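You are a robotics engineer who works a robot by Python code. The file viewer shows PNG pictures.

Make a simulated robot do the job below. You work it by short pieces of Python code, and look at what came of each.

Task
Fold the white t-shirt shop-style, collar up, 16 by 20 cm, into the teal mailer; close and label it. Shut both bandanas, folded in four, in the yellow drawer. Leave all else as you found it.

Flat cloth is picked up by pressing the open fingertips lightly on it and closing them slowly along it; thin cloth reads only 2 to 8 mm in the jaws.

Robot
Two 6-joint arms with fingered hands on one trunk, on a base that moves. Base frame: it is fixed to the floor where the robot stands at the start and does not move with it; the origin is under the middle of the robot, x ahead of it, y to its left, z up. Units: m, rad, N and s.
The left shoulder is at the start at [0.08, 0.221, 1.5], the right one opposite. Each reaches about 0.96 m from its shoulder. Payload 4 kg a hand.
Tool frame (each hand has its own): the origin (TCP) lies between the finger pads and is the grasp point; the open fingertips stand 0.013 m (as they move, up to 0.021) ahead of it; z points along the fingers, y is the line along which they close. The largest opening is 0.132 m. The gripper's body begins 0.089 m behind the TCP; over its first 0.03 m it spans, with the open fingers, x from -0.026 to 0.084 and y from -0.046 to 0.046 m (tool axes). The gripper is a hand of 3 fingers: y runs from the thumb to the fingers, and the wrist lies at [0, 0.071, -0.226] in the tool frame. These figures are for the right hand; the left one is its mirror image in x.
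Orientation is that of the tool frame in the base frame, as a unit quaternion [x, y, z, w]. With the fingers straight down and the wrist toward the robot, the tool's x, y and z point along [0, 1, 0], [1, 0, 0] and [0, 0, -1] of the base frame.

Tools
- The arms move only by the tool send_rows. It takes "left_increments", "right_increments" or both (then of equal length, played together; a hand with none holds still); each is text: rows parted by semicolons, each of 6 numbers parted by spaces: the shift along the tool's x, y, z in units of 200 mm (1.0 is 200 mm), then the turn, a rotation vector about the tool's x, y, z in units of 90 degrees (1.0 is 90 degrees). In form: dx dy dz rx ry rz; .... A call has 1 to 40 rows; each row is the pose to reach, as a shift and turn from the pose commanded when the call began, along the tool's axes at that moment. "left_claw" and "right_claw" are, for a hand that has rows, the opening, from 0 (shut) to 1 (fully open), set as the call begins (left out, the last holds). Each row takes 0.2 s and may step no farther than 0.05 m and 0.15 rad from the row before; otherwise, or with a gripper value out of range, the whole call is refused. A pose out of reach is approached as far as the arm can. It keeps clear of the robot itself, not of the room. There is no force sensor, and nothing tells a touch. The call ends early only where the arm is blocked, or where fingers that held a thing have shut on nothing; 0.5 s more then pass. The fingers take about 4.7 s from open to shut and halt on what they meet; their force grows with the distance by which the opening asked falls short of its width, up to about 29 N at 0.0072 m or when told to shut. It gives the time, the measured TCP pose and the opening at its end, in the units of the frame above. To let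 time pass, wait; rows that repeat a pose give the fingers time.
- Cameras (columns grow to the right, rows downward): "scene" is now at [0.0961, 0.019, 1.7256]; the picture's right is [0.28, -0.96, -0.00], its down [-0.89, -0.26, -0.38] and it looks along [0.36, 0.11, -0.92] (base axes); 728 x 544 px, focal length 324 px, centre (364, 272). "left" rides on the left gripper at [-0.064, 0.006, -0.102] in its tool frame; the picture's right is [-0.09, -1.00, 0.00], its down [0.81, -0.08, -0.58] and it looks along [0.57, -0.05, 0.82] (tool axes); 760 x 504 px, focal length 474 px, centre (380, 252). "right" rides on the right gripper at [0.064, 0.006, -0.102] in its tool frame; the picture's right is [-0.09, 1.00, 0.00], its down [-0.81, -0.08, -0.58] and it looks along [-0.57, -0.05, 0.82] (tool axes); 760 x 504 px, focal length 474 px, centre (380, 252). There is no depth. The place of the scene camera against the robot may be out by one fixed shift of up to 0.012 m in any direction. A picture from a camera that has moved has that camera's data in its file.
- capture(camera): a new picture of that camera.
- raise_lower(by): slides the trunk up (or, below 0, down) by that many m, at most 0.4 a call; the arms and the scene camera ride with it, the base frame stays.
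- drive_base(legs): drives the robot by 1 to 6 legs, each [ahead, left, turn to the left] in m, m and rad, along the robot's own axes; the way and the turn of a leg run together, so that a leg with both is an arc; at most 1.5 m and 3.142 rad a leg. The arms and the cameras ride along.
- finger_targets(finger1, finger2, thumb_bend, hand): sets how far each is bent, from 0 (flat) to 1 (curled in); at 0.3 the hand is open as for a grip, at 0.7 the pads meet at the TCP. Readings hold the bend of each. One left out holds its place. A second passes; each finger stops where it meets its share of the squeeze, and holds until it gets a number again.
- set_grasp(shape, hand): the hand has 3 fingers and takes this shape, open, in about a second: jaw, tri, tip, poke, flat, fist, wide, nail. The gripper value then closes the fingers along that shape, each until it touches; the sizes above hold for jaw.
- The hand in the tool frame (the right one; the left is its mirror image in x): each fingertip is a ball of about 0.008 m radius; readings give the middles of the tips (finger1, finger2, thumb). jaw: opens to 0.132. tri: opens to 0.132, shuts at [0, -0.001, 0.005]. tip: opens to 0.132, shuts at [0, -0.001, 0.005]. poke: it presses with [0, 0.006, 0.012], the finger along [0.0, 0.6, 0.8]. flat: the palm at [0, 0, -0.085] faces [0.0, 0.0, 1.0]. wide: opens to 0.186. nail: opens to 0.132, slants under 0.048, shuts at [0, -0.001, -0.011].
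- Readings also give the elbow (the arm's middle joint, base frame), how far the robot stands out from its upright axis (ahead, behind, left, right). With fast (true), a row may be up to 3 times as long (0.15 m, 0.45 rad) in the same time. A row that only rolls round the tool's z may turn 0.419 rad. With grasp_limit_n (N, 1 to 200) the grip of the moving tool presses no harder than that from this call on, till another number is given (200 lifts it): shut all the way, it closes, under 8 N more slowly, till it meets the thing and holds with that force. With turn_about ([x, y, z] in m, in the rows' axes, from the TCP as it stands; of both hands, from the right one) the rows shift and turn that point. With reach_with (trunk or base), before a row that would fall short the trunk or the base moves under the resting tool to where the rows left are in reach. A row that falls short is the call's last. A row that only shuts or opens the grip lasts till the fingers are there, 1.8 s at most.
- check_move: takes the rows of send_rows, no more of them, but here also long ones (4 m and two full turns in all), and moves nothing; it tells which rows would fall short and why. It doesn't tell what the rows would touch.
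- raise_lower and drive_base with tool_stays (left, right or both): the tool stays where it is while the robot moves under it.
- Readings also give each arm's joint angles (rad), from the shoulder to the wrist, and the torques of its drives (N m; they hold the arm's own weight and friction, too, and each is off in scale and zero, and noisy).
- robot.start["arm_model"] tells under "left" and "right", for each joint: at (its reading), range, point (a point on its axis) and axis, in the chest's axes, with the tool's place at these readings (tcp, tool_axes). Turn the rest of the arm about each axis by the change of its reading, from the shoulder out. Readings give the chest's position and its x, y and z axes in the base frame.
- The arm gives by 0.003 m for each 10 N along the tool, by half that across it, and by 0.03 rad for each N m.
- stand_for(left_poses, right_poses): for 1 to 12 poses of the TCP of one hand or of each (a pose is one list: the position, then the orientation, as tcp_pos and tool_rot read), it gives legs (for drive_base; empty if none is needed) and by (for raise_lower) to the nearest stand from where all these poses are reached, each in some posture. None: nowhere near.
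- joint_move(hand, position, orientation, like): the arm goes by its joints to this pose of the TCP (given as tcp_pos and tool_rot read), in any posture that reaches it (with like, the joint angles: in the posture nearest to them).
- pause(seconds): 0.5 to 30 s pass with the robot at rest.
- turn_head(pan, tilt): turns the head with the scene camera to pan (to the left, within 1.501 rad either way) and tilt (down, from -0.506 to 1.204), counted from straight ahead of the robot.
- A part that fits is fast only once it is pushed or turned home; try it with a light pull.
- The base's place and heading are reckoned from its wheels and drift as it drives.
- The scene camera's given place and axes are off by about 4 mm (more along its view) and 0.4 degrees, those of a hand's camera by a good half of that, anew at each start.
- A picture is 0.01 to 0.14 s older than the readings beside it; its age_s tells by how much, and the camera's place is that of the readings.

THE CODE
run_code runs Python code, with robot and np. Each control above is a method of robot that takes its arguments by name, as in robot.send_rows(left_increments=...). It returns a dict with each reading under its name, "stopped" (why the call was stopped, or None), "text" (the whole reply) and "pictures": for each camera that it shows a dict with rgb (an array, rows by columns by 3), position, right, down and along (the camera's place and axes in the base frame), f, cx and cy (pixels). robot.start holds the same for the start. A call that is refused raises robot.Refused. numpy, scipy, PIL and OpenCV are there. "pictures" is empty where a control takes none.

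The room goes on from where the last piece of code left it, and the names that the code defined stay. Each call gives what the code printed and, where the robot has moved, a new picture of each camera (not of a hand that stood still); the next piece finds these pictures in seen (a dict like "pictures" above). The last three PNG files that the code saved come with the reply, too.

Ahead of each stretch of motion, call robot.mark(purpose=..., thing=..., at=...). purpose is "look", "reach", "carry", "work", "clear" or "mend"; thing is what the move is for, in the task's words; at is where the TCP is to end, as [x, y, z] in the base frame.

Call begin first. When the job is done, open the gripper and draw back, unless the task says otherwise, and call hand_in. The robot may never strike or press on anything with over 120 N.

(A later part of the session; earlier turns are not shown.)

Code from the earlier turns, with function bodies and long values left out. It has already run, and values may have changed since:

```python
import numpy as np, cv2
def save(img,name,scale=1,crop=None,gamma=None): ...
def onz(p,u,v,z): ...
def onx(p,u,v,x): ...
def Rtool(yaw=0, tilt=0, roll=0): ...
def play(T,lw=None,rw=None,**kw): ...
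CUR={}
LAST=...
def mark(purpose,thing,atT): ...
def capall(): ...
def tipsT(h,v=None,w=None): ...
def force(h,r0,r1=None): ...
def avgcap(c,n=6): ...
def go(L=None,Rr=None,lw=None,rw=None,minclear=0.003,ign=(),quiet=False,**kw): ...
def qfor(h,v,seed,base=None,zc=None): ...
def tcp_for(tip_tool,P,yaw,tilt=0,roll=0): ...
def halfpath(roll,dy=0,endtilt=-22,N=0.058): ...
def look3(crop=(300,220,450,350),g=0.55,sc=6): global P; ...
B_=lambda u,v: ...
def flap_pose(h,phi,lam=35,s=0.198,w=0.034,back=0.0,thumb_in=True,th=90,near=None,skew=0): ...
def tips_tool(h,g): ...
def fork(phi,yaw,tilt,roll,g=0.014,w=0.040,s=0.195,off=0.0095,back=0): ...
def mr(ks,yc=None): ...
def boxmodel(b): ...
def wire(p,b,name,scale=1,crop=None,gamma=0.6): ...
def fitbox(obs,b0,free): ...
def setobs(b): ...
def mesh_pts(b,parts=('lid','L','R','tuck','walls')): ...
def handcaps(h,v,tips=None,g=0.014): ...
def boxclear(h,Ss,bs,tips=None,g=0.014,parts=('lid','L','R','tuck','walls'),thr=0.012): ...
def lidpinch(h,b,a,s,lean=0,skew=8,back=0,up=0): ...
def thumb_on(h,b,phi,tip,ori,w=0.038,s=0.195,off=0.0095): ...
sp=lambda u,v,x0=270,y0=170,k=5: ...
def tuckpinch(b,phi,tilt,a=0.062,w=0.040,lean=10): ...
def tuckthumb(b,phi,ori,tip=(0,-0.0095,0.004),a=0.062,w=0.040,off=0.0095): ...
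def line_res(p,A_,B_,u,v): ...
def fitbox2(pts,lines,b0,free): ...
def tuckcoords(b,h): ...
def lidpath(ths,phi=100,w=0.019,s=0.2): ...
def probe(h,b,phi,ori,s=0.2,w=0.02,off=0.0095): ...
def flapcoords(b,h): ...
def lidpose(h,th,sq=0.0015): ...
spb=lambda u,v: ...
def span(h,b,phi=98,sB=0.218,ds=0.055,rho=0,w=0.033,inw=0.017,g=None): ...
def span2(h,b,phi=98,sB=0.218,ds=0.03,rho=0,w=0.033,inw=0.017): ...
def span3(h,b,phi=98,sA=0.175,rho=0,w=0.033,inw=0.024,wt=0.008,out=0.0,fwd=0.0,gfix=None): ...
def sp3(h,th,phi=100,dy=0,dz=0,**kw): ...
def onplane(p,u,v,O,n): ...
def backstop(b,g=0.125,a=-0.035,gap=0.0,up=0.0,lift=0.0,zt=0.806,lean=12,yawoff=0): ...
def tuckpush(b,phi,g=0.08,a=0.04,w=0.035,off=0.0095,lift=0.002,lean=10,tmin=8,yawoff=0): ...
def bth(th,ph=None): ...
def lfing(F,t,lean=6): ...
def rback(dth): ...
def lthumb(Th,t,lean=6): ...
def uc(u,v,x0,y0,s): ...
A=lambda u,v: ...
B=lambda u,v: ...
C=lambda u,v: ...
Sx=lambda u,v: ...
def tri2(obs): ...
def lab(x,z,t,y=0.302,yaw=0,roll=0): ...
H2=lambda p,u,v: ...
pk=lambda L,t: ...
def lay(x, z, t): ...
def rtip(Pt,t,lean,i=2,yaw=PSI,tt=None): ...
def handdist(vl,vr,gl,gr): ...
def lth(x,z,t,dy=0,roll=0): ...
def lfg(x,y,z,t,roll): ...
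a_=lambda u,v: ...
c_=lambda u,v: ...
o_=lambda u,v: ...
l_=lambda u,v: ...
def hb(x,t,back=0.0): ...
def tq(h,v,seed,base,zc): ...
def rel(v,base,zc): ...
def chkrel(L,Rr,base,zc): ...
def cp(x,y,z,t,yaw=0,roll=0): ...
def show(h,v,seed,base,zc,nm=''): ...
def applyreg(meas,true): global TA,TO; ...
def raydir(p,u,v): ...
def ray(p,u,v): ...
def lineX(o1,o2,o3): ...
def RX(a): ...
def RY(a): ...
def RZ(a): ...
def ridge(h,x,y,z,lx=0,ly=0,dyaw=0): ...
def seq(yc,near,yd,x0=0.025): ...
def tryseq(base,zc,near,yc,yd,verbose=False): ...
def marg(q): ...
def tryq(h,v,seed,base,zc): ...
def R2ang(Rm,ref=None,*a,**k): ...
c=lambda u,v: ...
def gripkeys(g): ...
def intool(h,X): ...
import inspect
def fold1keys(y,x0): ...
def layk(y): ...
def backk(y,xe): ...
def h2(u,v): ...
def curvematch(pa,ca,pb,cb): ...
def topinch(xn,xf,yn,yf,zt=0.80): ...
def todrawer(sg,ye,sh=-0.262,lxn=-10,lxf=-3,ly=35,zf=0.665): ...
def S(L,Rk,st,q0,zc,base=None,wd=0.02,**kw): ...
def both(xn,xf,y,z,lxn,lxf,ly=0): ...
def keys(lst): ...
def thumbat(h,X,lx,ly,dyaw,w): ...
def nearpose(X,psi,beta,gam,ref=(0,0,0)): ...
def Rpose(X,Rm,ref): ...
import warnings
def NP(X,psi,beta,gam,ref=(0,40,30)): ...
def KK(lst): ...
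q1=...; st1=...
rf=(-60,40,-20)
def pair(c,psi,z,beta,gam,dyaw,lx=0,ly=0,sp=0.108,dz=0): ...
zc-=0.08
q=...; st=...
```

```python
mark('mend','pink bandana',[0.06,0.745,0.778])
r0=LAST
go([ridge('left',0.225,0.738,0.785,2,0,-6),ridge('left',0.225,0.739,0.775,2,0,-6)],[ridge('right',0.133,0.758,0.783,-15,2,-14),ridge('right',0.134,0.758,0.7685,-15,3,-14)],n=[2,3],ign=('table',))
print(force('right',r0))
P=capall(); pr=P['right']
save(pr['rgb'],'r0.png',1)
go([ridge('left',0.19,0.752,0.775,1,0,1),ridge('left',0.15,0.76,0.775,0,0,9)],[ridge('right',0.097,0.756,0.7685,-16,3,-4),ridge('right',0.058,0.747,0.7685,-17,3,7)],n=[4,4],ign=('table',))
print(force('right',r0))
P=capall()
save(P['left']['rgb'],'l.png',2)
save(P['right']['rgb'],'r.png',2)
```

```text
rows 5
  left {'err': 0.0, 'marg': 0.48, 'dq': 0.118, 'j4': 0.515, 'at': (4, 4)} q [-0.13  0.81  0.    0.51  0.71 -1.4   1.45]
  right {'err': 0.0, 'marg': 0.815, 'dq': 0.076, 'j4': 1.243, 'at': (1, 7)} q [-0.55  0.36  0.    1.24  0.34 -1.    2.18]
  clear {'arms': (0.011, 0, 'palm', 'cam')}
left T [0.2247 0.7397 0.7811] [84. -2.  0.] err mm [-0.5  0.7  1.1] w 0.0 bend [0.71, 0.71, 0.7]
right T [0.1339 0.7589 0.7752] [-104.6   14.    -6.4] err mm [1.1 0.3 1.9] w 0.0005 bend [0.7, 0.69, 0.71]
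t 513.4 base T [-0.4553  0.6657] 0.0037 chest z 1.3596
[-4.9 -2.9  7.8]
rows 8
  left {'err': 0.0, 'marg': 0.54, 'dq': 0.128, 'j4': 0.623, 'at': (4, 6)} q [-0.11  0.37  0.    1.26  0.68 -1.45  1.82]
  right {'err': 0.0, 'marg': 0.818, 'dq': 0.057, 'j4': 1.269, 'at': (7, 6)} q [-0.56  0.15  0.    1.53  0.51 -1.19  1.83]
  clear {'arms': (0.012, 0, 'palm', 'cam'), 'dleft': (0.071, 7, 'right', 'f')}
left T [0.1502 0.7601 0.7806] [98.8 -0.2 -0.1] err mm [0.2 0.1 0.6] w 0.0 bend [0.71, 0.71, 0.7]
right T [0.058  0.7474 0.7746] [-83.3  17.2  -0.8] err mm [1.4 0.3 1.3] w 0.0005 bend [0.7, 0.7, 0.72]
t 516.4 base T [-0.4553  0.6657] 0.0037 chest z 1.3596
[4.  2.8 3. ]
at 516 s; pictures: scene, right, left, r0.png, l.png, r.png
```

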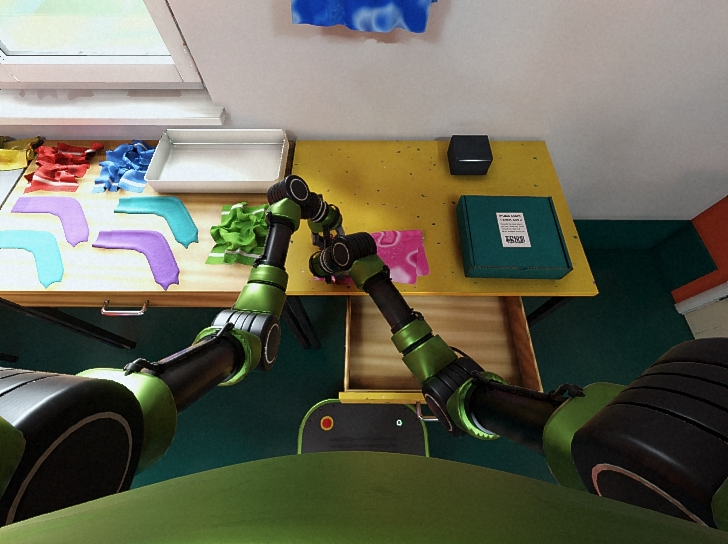

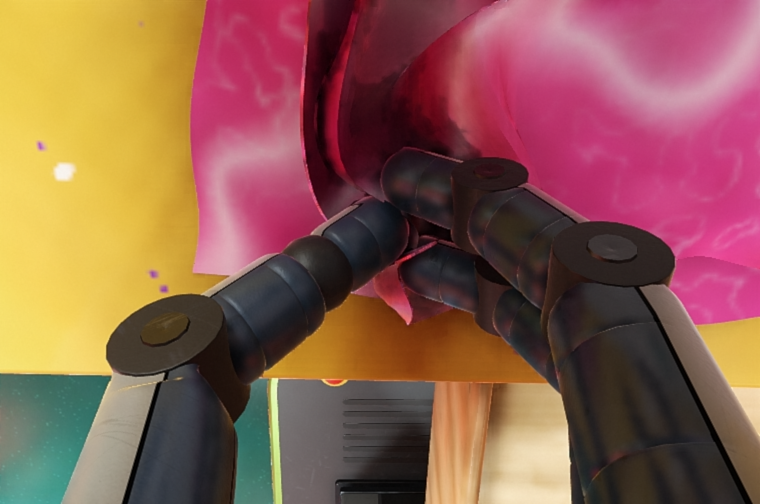

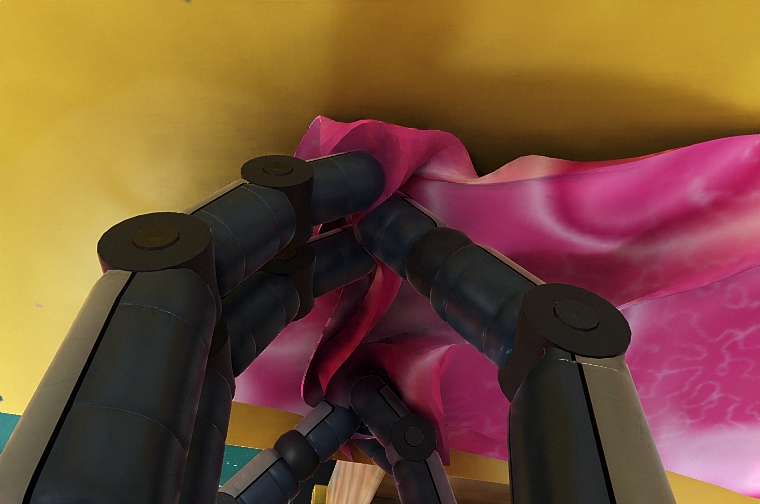

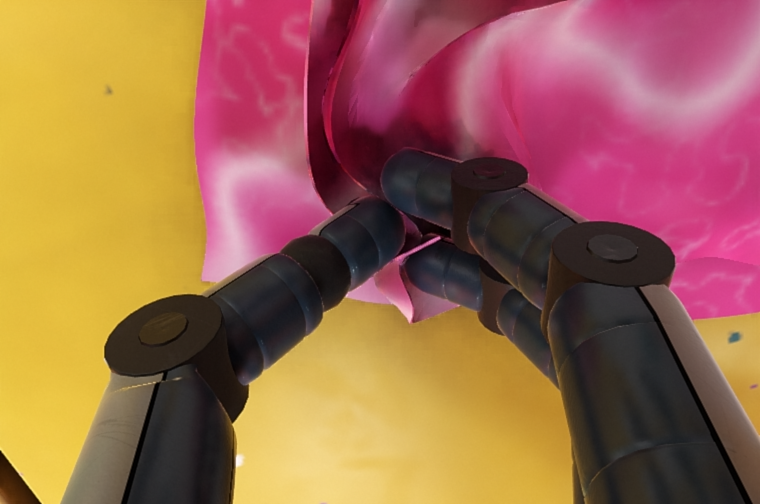

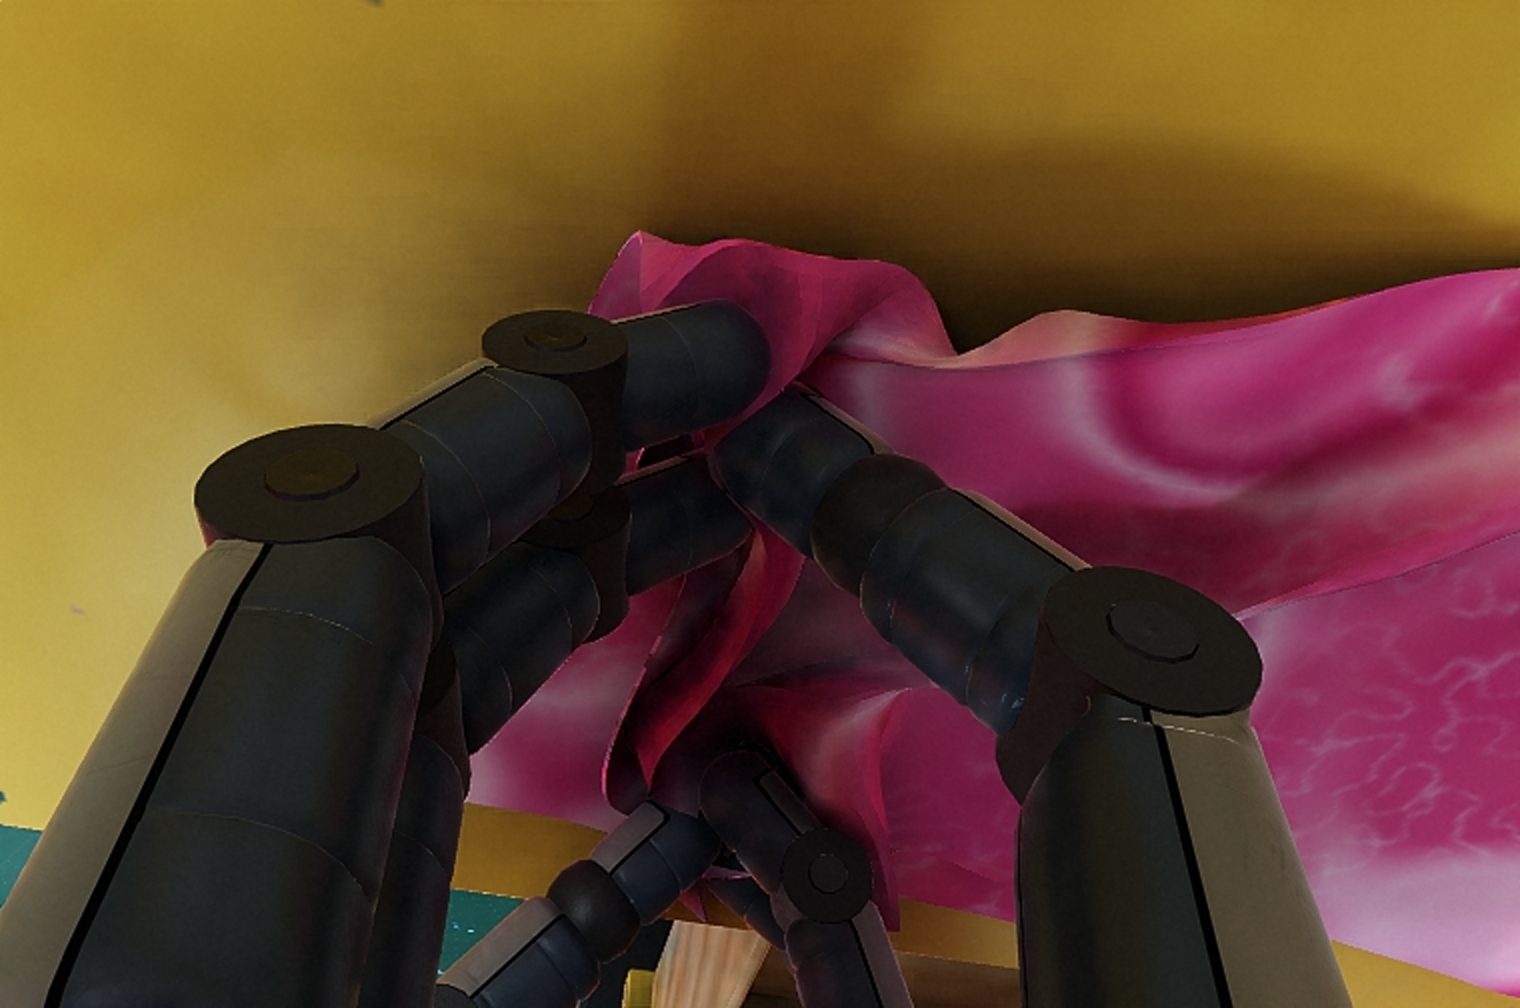

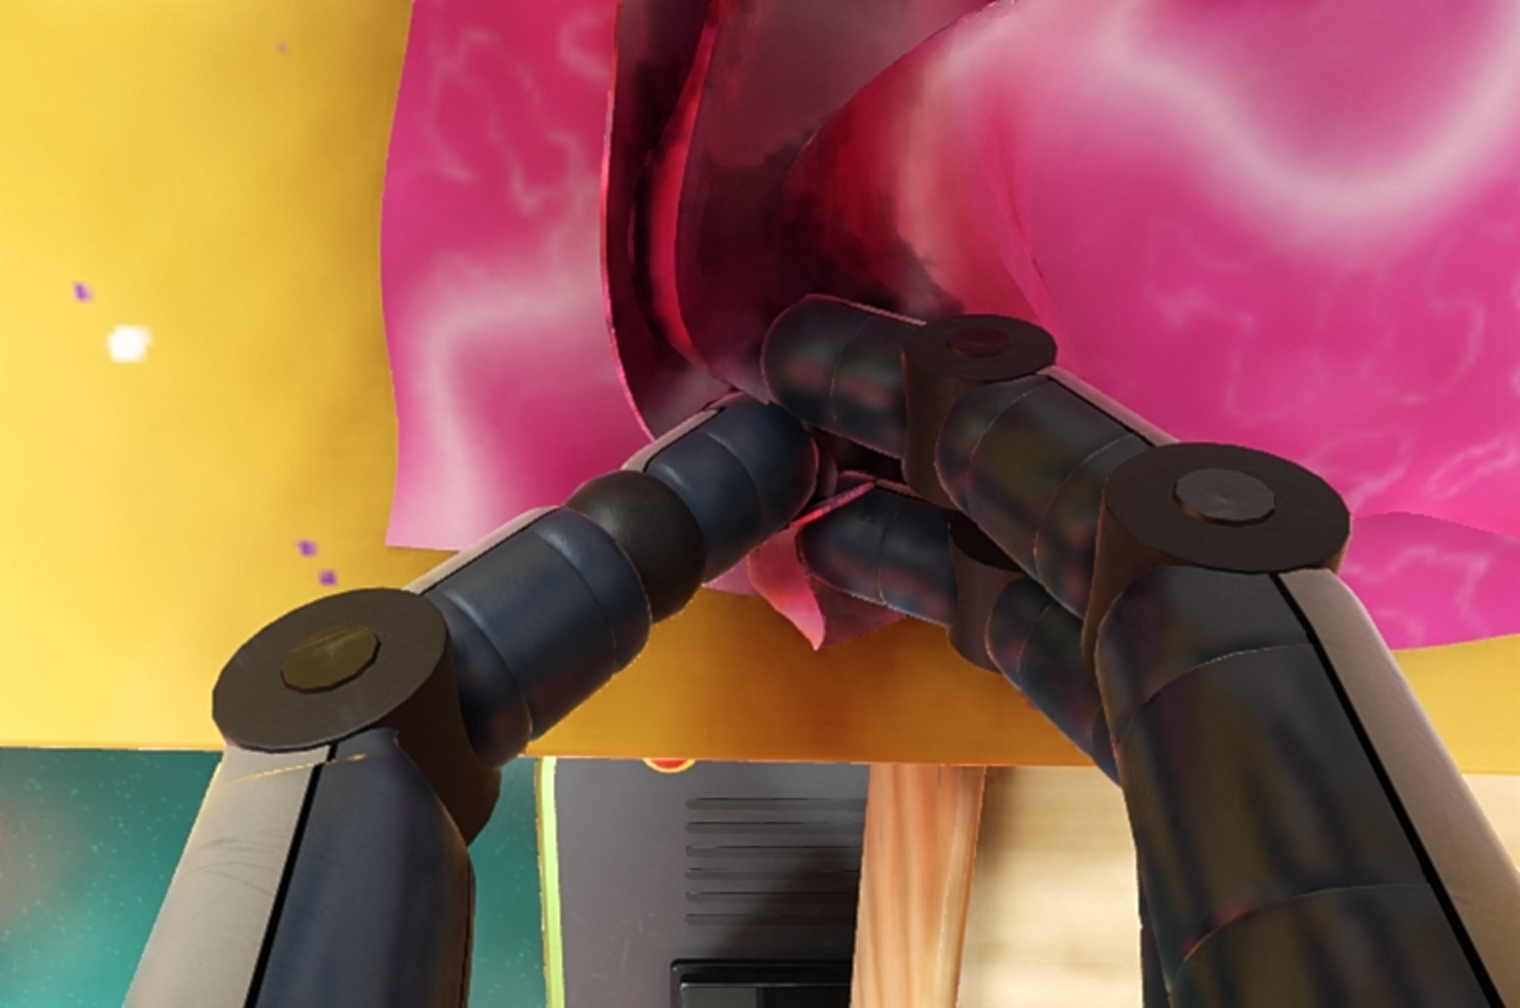

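```python
print('lower corner',np.round(onz(P['right'],*h2(387,545),0.762),4),np.round(onz(P['right'],*h2(720,590),0.762),4),np.round(onz(P['right'],*h2(1450,645),0.762),4))
go([ridge('left',0.112,0.762,0.775,-1,0,15),ridge('left',0.078,0.762,0.775,-2,0,20)],[ridge('right',0.022,0.739,0.7685,-18,3,15),ridge('right',-0.01,0.73,0.7685,-19,3,21)],n=[4,4],ign=('table',))
P=capall(); p=avgcap('scene',4)
save(p['rgb'],'s.png',6,(285,205,455,320))
save(P['left']['rgb'],'l.png',2)
save(P['right']['rgb'],'r.png',2)
```

```text
lower corner [0.0428 0.801  0.762 ] [0.0368 0.7536 0.762 ] [0.0299 0.6436 0.762 ]
rows 8
  left {'err': 0.0, 'marg': 0.561, 'dq': 0.059, 'j4': 1.294, 'at': (0, 6)} q [-0.15  0.12  0.    1.61  0.6  -1.37  2.04]
  right {'err': 0.0, 'marg': 0.701, 'dq': 0.037, 'j4': 1.545, 'at': (7, 6)} q [-0.57 -0.02  0.    1.73  0.59 -1.31  1.61]
  clear {'arms': (0.013, 3, 'palm', 'cam'), 'dleft': (0.04, 7, 'right', 'f')}
left T [0.0778 0.7625 0.7804] [110.    1.8   0.8] err mm [0.  0.6 0.4] w 0.0 bend [0.71, 0.71, 0.7]
right T [-0.0112  0.7296  0.7733] [-68.2  18.6   4.5] err mm [ 0.4 -0.   0.1] w 0.0002 bend [0.69, 0.7, 0.71]
t 518.6 base T [-0.4553  0.6657] 0.0037 chest z 1.3595
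at 519 s; pictures: scene, right, left, s.png, l.png, r.png
```

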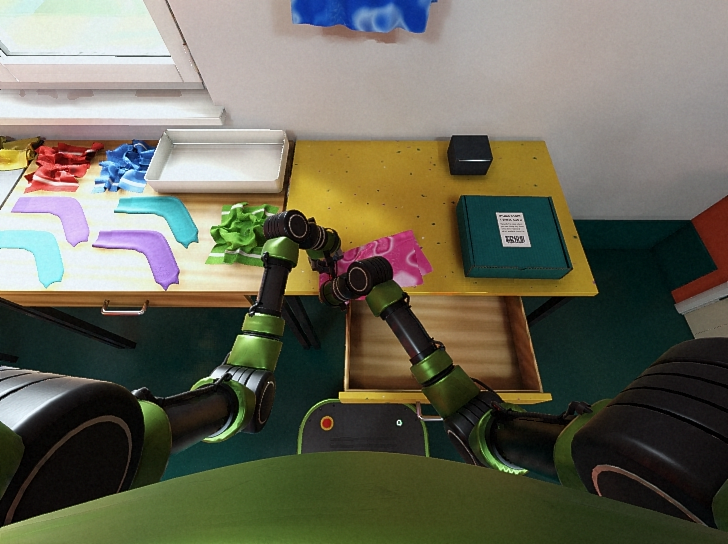

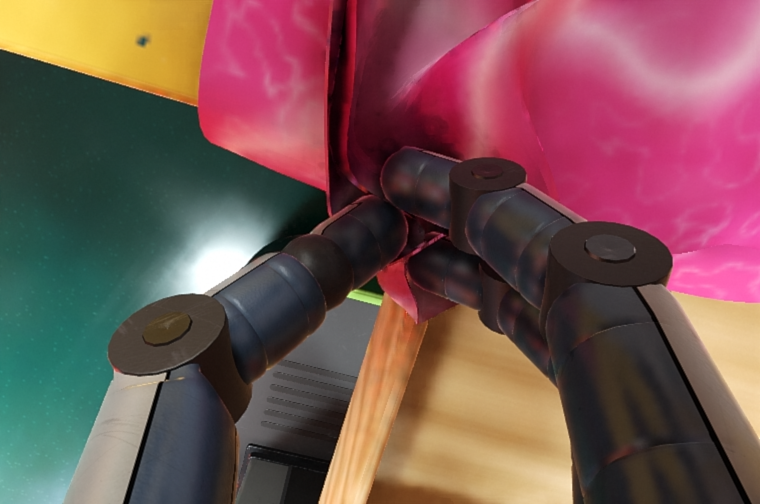

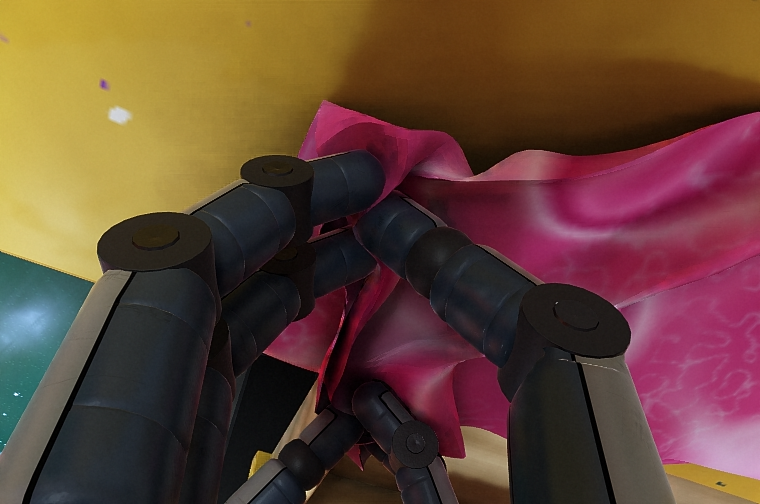

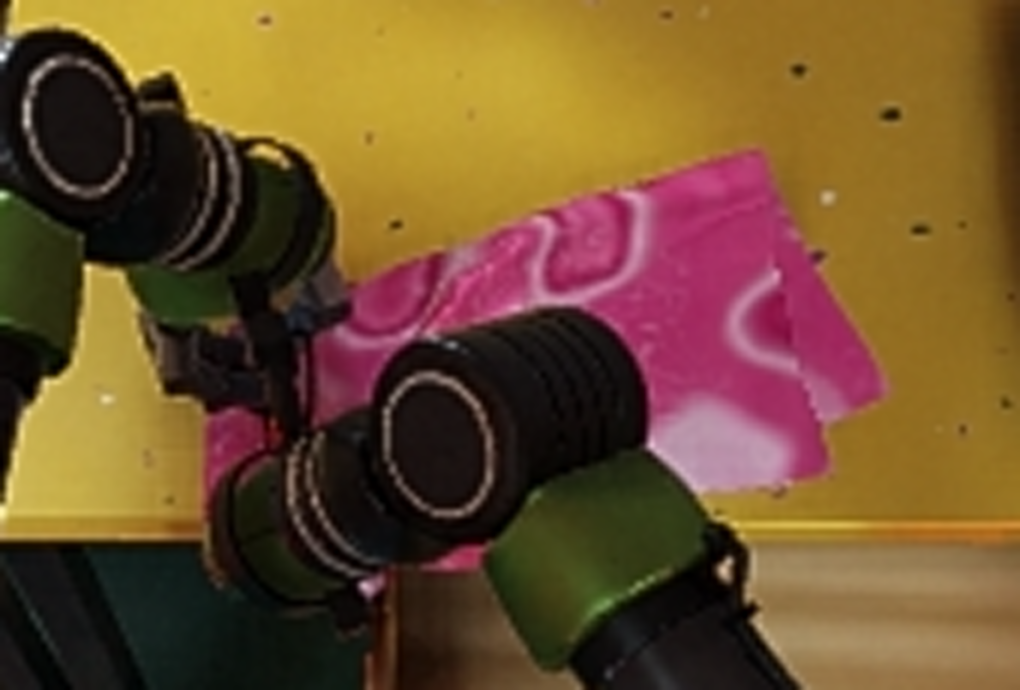

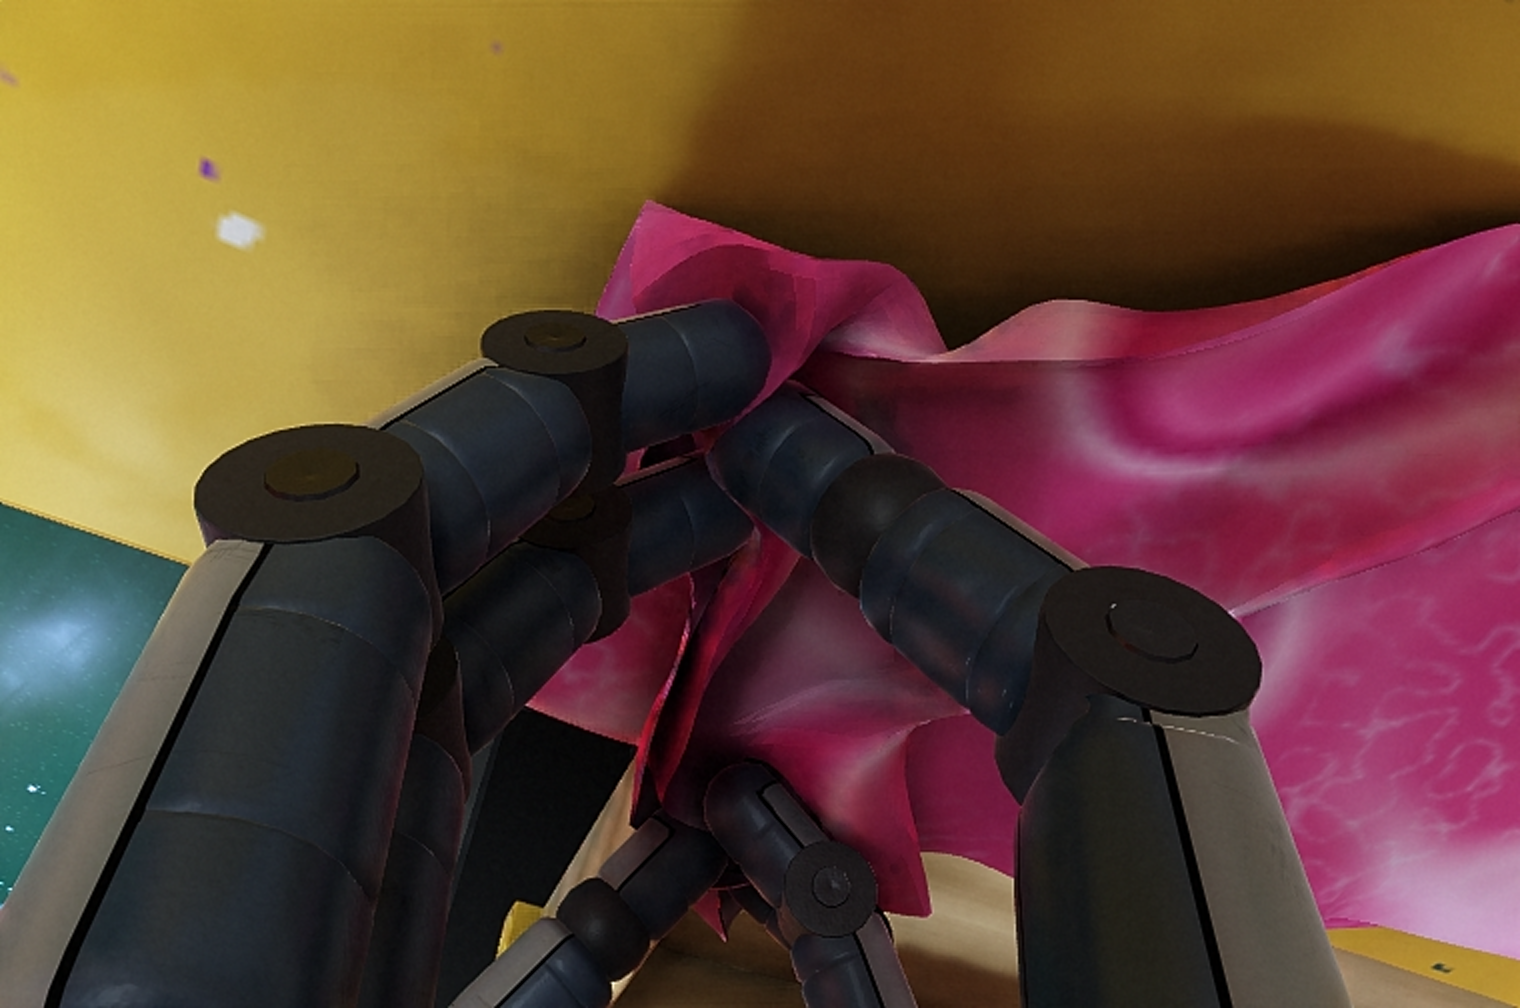

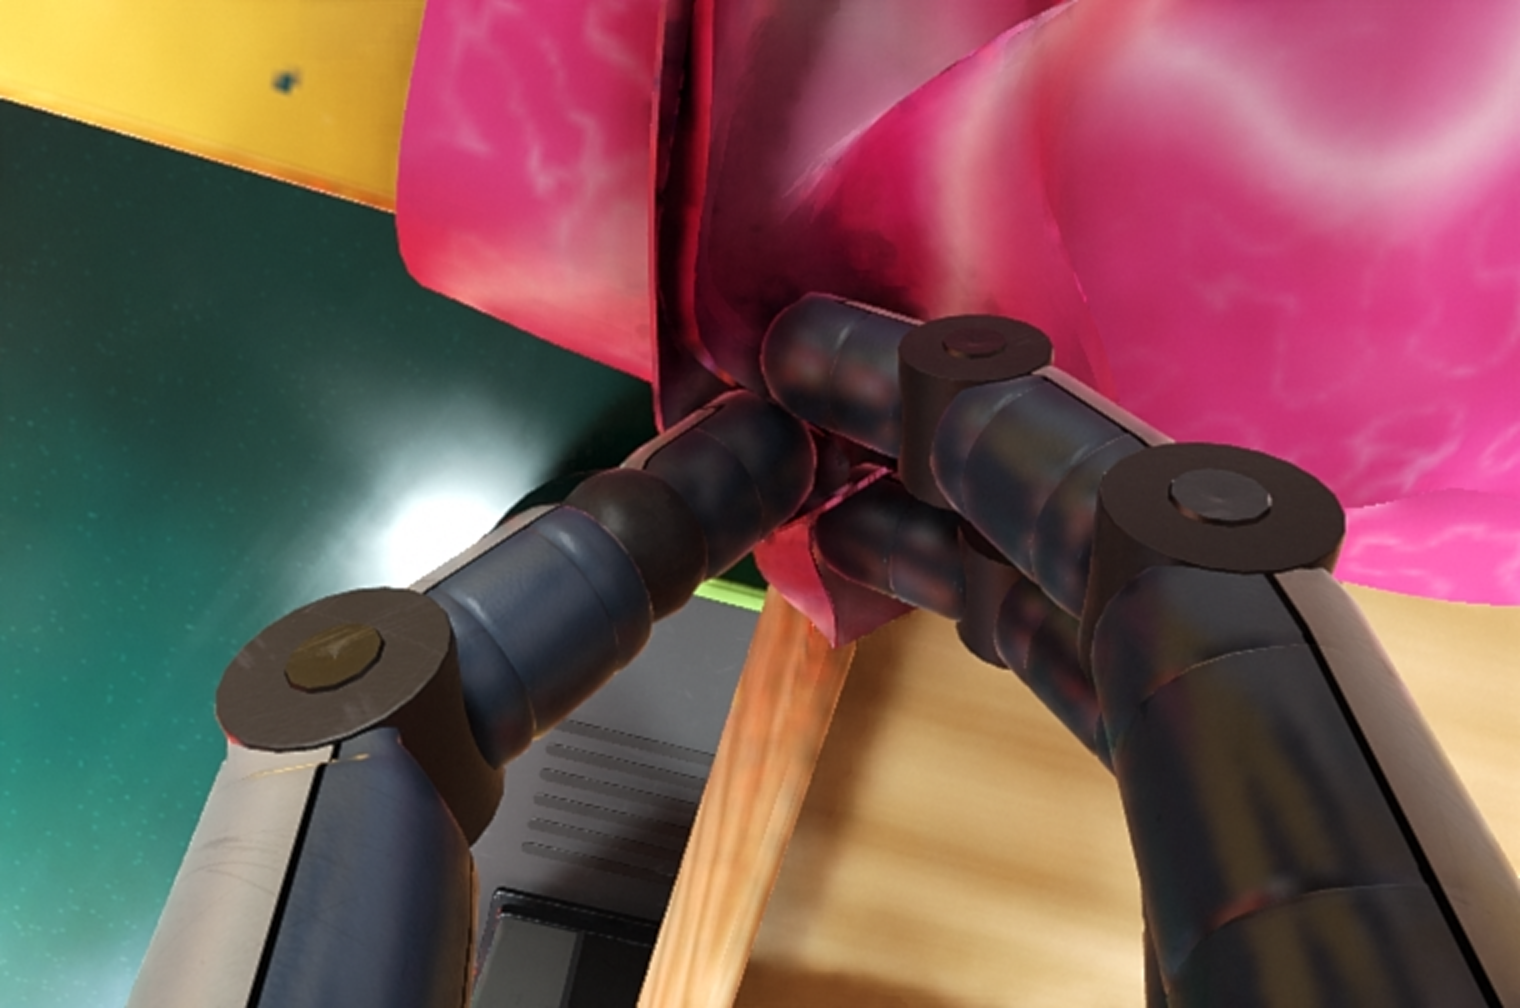

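```python
pl,pr=P['left'],P['right']
print('lower left edge',[np.round(onz(pr,*h2(*uv),0.762),4) for uv in[(427,0),(408,100),(397,210)]])
mark('mend','pink bandana',[-0.075,0.775,0.76])
vl=CUR['left'].copy()
go([vl,vl+[0.002,0,0,0,0,0]],[ridge('right',-0.011,0.735,0.776,-20,3,21),ridge('right',-0.014,0.749,0.775,-21,3,21)],n=[1,3],ign=('table',))
v=ridge('right',-0.014,0.749,0.775,-21,3,21)
T={'right':np.array([v+[0,0,dz,0,0,0] for dz in(0,0,0.001,0.003,0.008,0.018)])}
play(T,rw=0.04)
go(None,[ridge('right',-0.03,0.75,0.81,-27,3,24),[-0.065,0.76,0.805,-45,50,0],cp(-0.075,0.78,0.765,82,-25)],n=[2,5,6])
P=capall(); p=avgcap('scene',4)
save(p['rgb'],'s.png',6,(285,215,455,330))
save(P['left']['rgb'],'l.png',2)
save(P['right']['rgb'],'r.png',2)
```

```text
lower left edge [array([0.0315, 0.7845, 0.762 ]), array([0.0198, 0.7847, 0.762 ]), array([0.0066, 0.7838, 0.762 ])]
rows 4
  left {'err': 0.0, 'marg': 0.638, 'dq': 0.005, 'j4': 1.606, 'at': (0, 6)} q [-0.15  0.12  0.    1.61  0.6  -1.37  2.04]
  right {'err': 0.0, 'marg': 0.707, 'dq': 0.033, 'j4': 1.738, 'at': (0, 6)} q [-0.62 -0.02  0.    1.74  0.57 -1.26  1.64]
  clear {'arms': (0.013, 0, 'neck', 'cam'), 'dleft': (0.049, 0, 'right', 'f')}
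left T [0.0798 0.7621 0.7801] [109.9   1.8   0.8] err mm [-0.   0.2  0.1] w 0.0 bend [0.71, 0.71, 0.7]
right T [-0.0151  0.7485  0.7793] [-68.2  20.5   5.1] err mm [ 0.7 -0.1 -0.4] w 0.0 bend [0.69, 0.68, 0.7]
t 520.5 base T [-0.4553  0.6657] 0.0037 chest z 1.3596
rows 13
  right {'err': 0.0, 'marg': 0.549, 'dq': 0.165, 'j4': 1.449, 'at': (12, 1)} q [-1.32 -0.12  0.    1.45 -0.81 -0.95  1.91]
  clear {'arms': (0.026, 8, 'elbow', 'wrist'), 'dfront': (0.046, 12, 'right', 'neck'), 'dleft': (0.06, 12, 'right', 'palm')}
left T [0.0802 0.7624 0.7799] [110.    1.8   0.8] err mm [ 0.3  0.4 -0.1] w 0.0 bend [0.71, 0.71, 0.7]
right T [-0.079   0.7806  0.7659] [-27.3  81.9  -2.1] err mm [1.  0.6 0.2] w 0.0406 bend [0.58, 0.58, 0.58]
t 526.1 base T [-0.4553  0.6657] 0.0037 chest z 1.3596
at 526 s; pictures: scene, right, s.png, l.png, r.png
```

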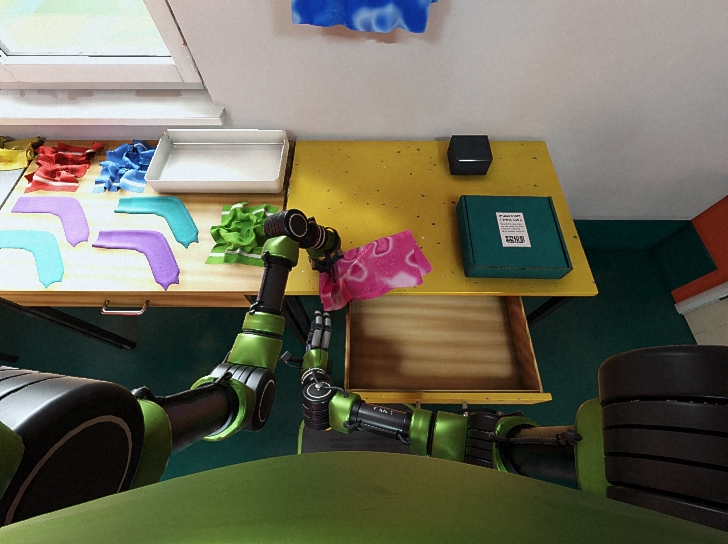

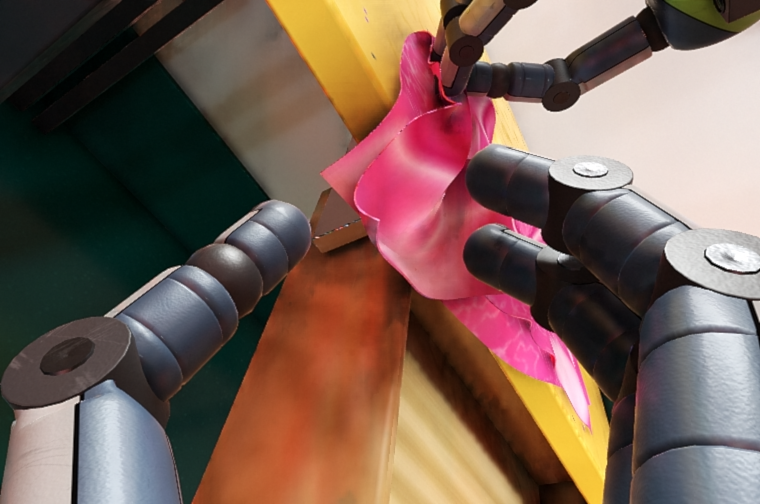

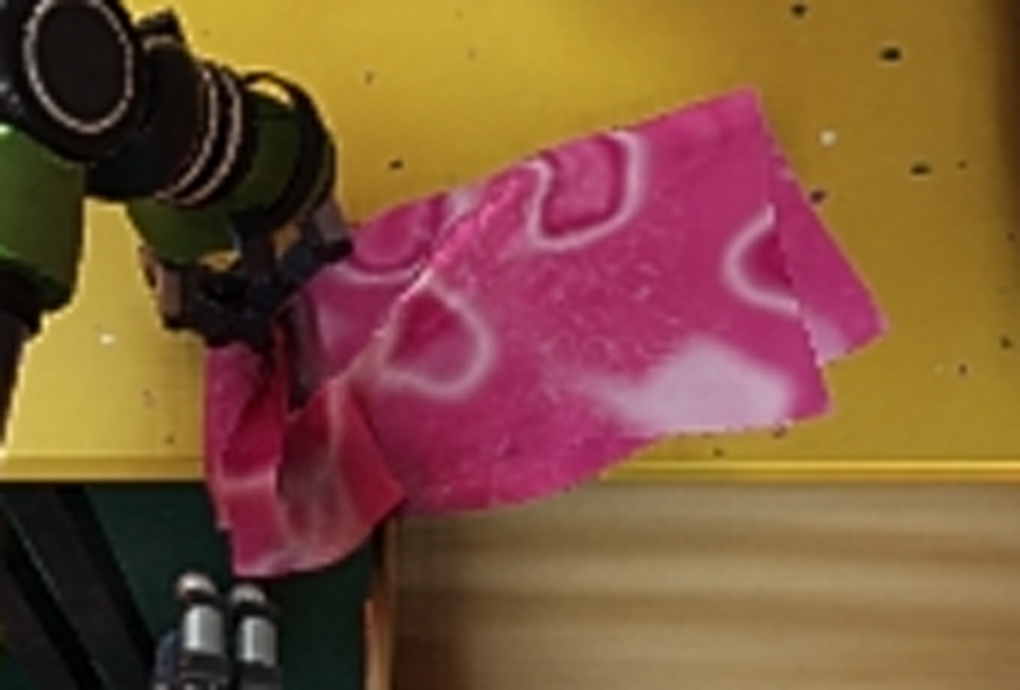

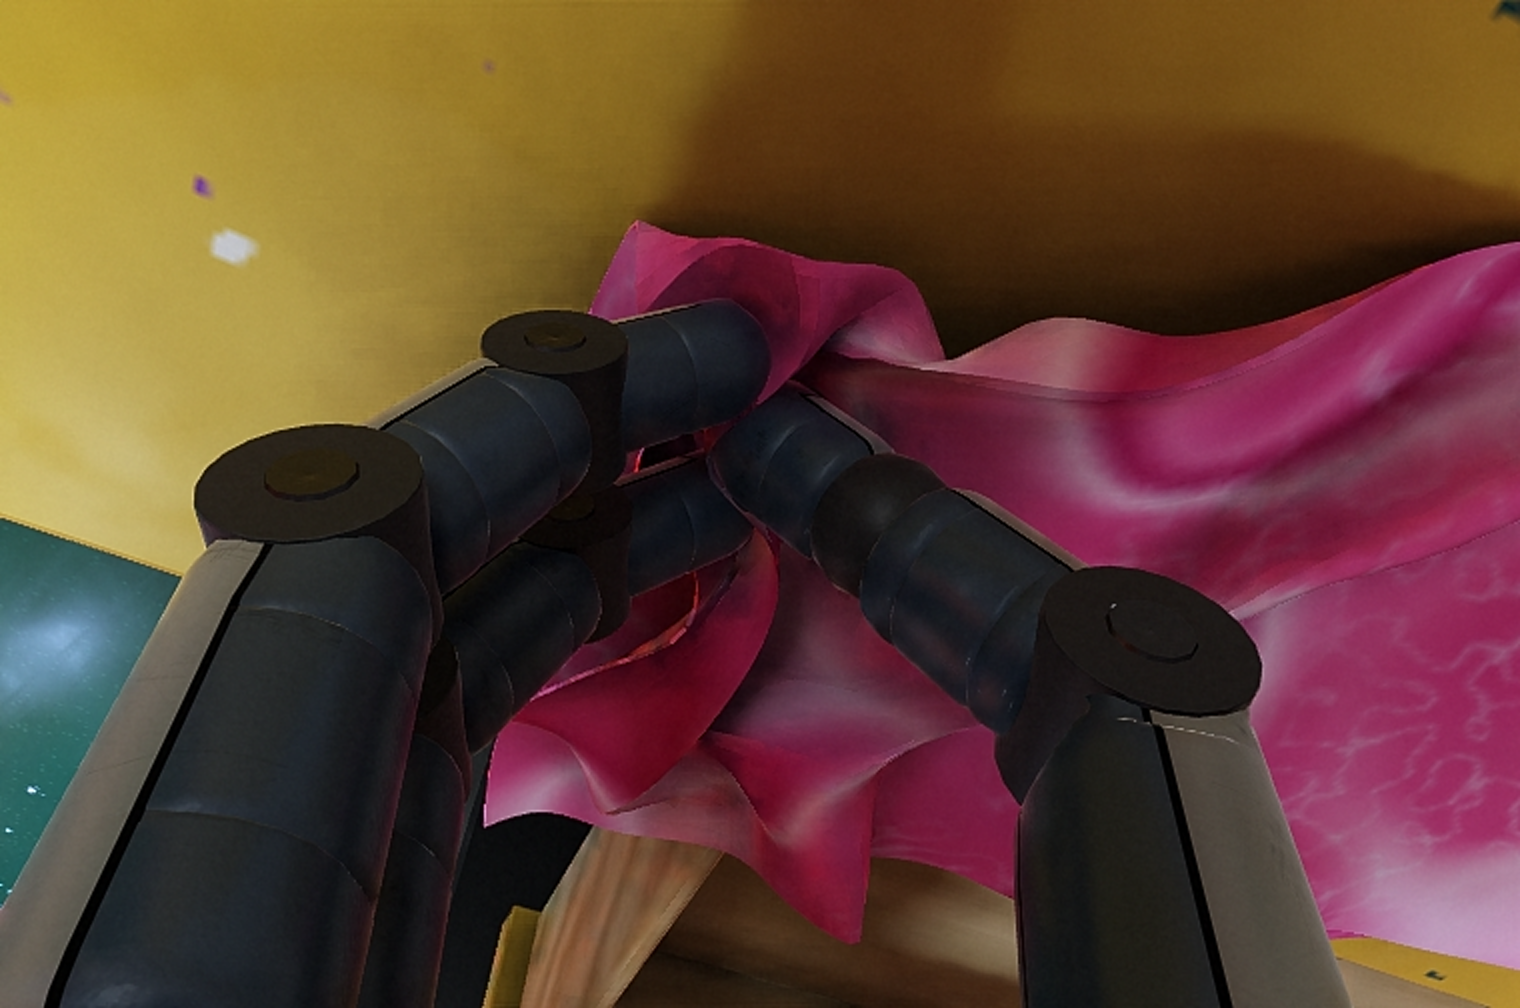

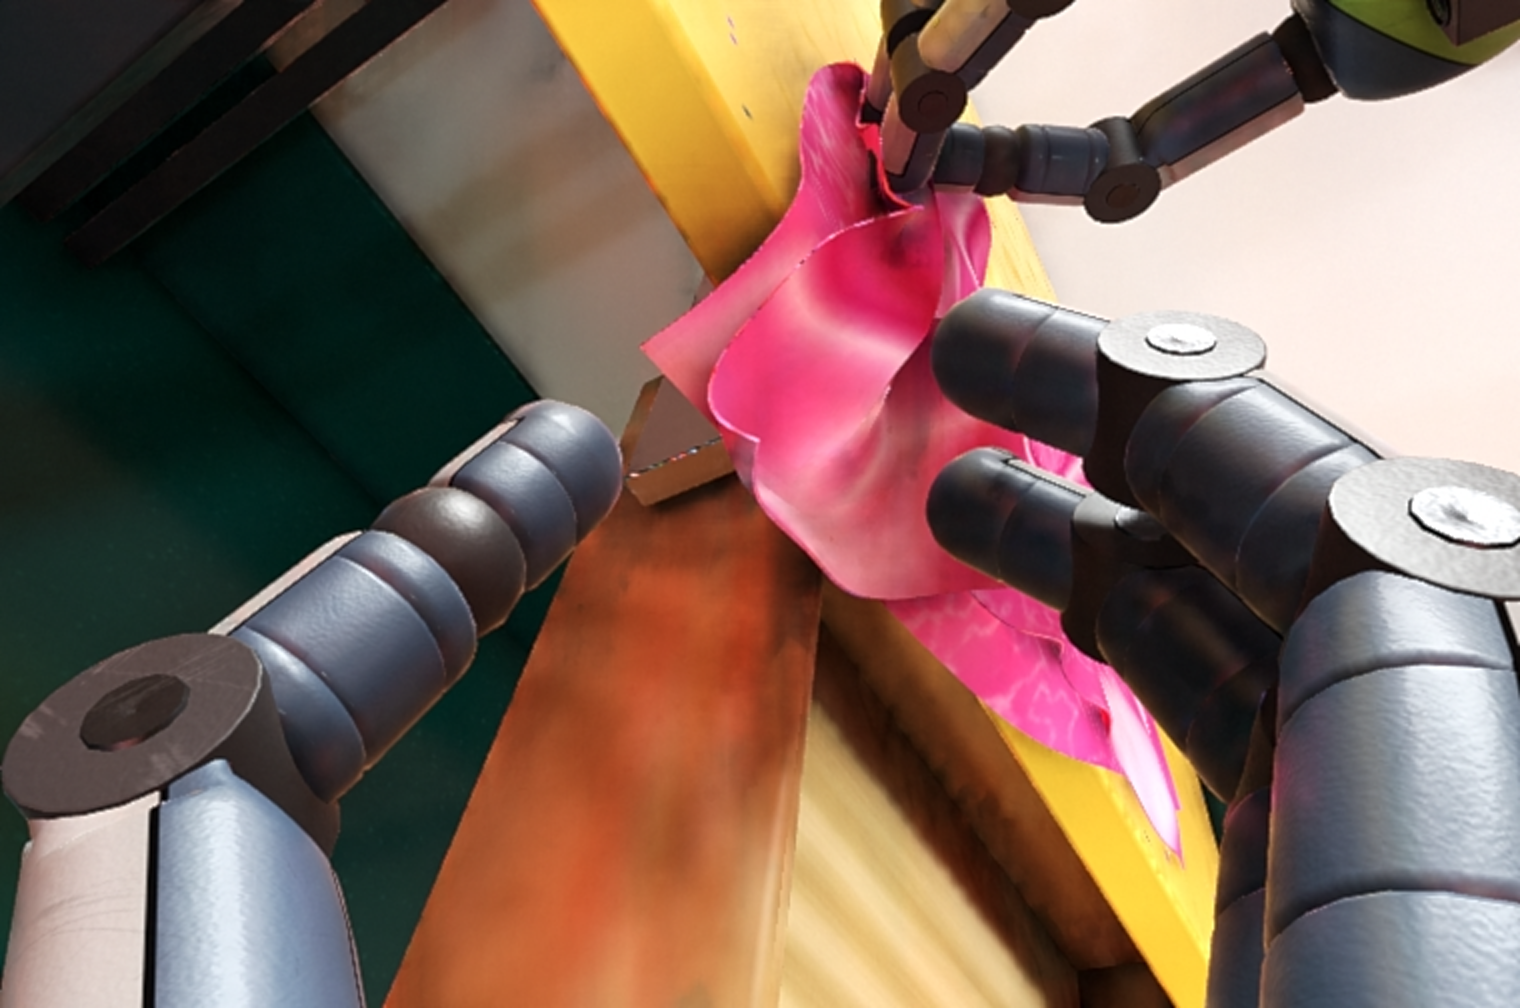

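```python
pl,pr=P['left'],P['right']
sc=lambda u,v: uc(u,v,285,215,6)
print('lower corner',tri2([(pr,*h2(641,347)),(p,*sc(218,528))]))
print('upper corner',tri2([(pr,*h2(759,441)),(pl,*h2(484,826))]),tri2([(pr,*h2(759,441)),(p,*sc(235,574))]))
print('upper hem',curvematch(pr,[h2(757,495),h2(800,550),h2(860,597),h2(950,594)],pl,[h2(484,826),h2(550,812),h2(640,835),h2(730,853),h2(790,905),h2(855,942)]))
print('upper left edge',curvematch(pr,[h2(712,410),h2(730,340),h2(810,255),h2(900,210)],pl,[h2(484,826),h2(492,740),h2(540,692),h2(620,660),h2(690,620),h2(697,575)]))
for x in(-0.01,-0.02,-0.03):
    print('lower near edge if x=',x,[np.round(onx(pr,*h2(*uv),x),4) for uv in[(641,347),(700,410),(740,475),(890,605),(975,697),(1060,755)]])
print('table edge top/bottom',[np.round(onx(pr,*h2(*uv),0.002),4) for uv in[(640,0),(780,205),(535,0),(712,280)]])
print('runner block',[np.round(onx(pr,*h2(*uv),0.02),4) for uv in[(625,480),(645,505),(730,470),(650,385)]])
```

```text
lower corner (array([-0.0144,  0.7798,  0.7273]), [[-0.2, -1.9], [0.7, 0.5]])
upper corner (array([-0.0457,  0.7672,  0.7512]), [[-0.6, -0.4], [0.4, 0.4]]) (array([-0.0465,  0.768 ,  0.752 ]), [[-0.1, -1.7], [0.5, 0.4]])
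upper hem [(np.float64(0.0), array([-0.045,  0.757,  0.745])), (np.float64(0.5), array([-0.043,  0.741,  0.744])), (np.float64(0.0), array([-0.038,  0.721,  0.747])), (np.float64(0.6), array([-0.028,  0.706,  0.759]))]
upper left edge [(np.float64(0.4), array([-0.036,  0.771,  0.743])), (np.float64(9.1), array([-0.022,  0.774,  0.747])), (np.float64(8.3), array([-0.004,  0.776,  0.763])), (np.float64(0.0), array([0.034, 0.763, 0.774]))]
lower near edge if x= -0.01 [array([-0.01  ,  0.7775,  0.7246]), array([-0.01  ,  0.7595,  0.7272]), array([-0.01  ,  0.7412,  0.7259]), array([-0.01  ,  0.692 ,  0.7385]), array([-0.01  ,  0.6533,  0.744 ]), array([-0.01  ,  0.6229,  0.7555])]
lower near edge if x= -0.02 [array([-0.02  ,  0.7812,  0.7299]), array([-0.02  ,  0.7642,  0.7324]), array([-0.02  ,  0.7471,  0.7312]), array([-0.02  ,  0.7009,  0.743 ]), array([-0.02  ,  0.6646,  0.7481]), array([-0.02  ,  0.636 ,  0.7589])]
lower near edge if x= -0.03 [array([-0.03  ,  0.7849,  0.7353]), array([-0.03  ,  0.769 ,  0.7376]), array([-0.03  ,  0.753 ,  0.7365]), array([-0.03  ,  0.7098,  0.7475]), array([-0.03  ,  0.6759,  0.7523]), array([-0.03  ,  0.6492,  0.7624])]
table edge top/bottom [array([0.002 , 0.8285, 0.7572]), array([0.002 , 0.7863, 0.7605]), array([0.002 , 0.8375, 0.741 ]), array([0.002 , 0.7792, 0.7405])]
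runner block [array([0.02  , 0.7353, 0.6812]), array([0.02  , 0.7259, 0.6812]), array([0.02  , 0.726 , 0.7086]), array([0.02  , 0.7567, 0.7044])]
at 526 s; pictures: none, as the robot has not moved
```

```python
w=0.066
def th(X,yaw,tilt,w=w): return tcp_for([0,-(w/2+0.009),0.0045],X,yaw,tilt,0)
mark('reach','pink bandana',[-0.012,0.75,0.763])
Rk=[th([-0.055,0.77,0.712],-25,86),th([-0.03,0.757,0.710],-25,88),th([-0.005,0.748,0.712],-25,88),th([-0.007,0.748,0.723],-25,88)]
go(None,Rk,rw=w,n=[4,2,3,2],ign=('table',))
P=capall(); p=avgcap('scene',4)
save(p['rgb'],'s.png',6,(285,215,455,330))
save(P['right']['rgb'],'r.png',2)
print(np.round(tipsT('right'),4))
```

```text
rows 11
  right {'err': 0.0, 'marg': 0.559, 'dq': 0.044, 'j4': 1.34, 'at': (0, 1)} q [-1.07 -0.15  0.    1.39 -0.94 -0.71  1.86]
  clear {'arms': (0.058, 0, 'elbow', 'wrist'), 'dfront': (0.02, 4, 'right', 'neck'), 'dleft': (0.003, 8, 'right', 'palm'), 'dfloor': (0.074, 7, 'right', 'palm')}
Traceback (most recent call last):
  File "code288", line 5, in <module>
    go(None,Rk,rw=w,n=[4,2,3,2],ign=('table',))
    ~~^^^^^^^^^^^^^^^^^^^^^^^^^^^^^^^^^^^^^^^^^
  File "code32", line 7, in go
    assert all(x[0]>minclear for k,x in m.items() if k not in ign),'too close'
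           ~~~^^^^^^^^^^^^^^^^^^^^^^^^^^^^^^^^^^^^^^^^^^^^^^^^^^^^
AssertionError: too close
at 526 s; pictures: none, as the robot has not moved
```

```python
w=0.062
Rk=[th([-0.055,0.775,0.713],-28,82,w),th([-0.03,0.76,0.711],-29,83,w),th([-0.005,0.749,0.712],-29,83,w),th([-0.008,0.749,0.724],-29,84,w)]
go(None,Rk,rw=w,n=[4,2,3,2],ign=('table',))
P=capall(); p=avgcap('scene',4)
save(p['rgb'],'s.png',6,(285,215,455,330))
save(P['right']['rgb'],'r.png',2)
print(np.round(tipsT('right'),4))
```

```text
rows 11
  right {'err': 0.0, 'marg': 0.564, 'dq': 0.048, 'j4': 1.403, 'at': (0, 1)} q [-1.04 -0.17  0.    1.44 -0.81 -0.68  1.8 ]
  clear {'arms': (0.057, 0, 'elbow', 'wrist'), 'dfront': (0.031, 3, 'right', 'neck'), 'dleft': (0.008, 8, 'right', 'palm'), 'dfloor': (0.078, 8, 'right', 'th')}
left T [0.0801 0.7622 0.7799] [110.    1.8   0.8] err mm [ 0.3  0.2 -0.1] w 0.0 bend [0.71, 0.71, 0.7]
right T [-0.0088  0.7301  0.7593] [-31.1  83.6  -2.1] err mm [0.  0.5 0. ] w 0.0617 bend [0.51, 0.52, 0.51]
t 528.9 base T [-0.4553  0.6657] 0.0037 chest z 1.3596
[[ 0.0005  0.7211  0.7982]
 [-0.0005  0.7007  0.7864]
 [-0.0086  0.7498  0.7245]]
at 529 s; pictures: scene, right, s.png, r.png
```

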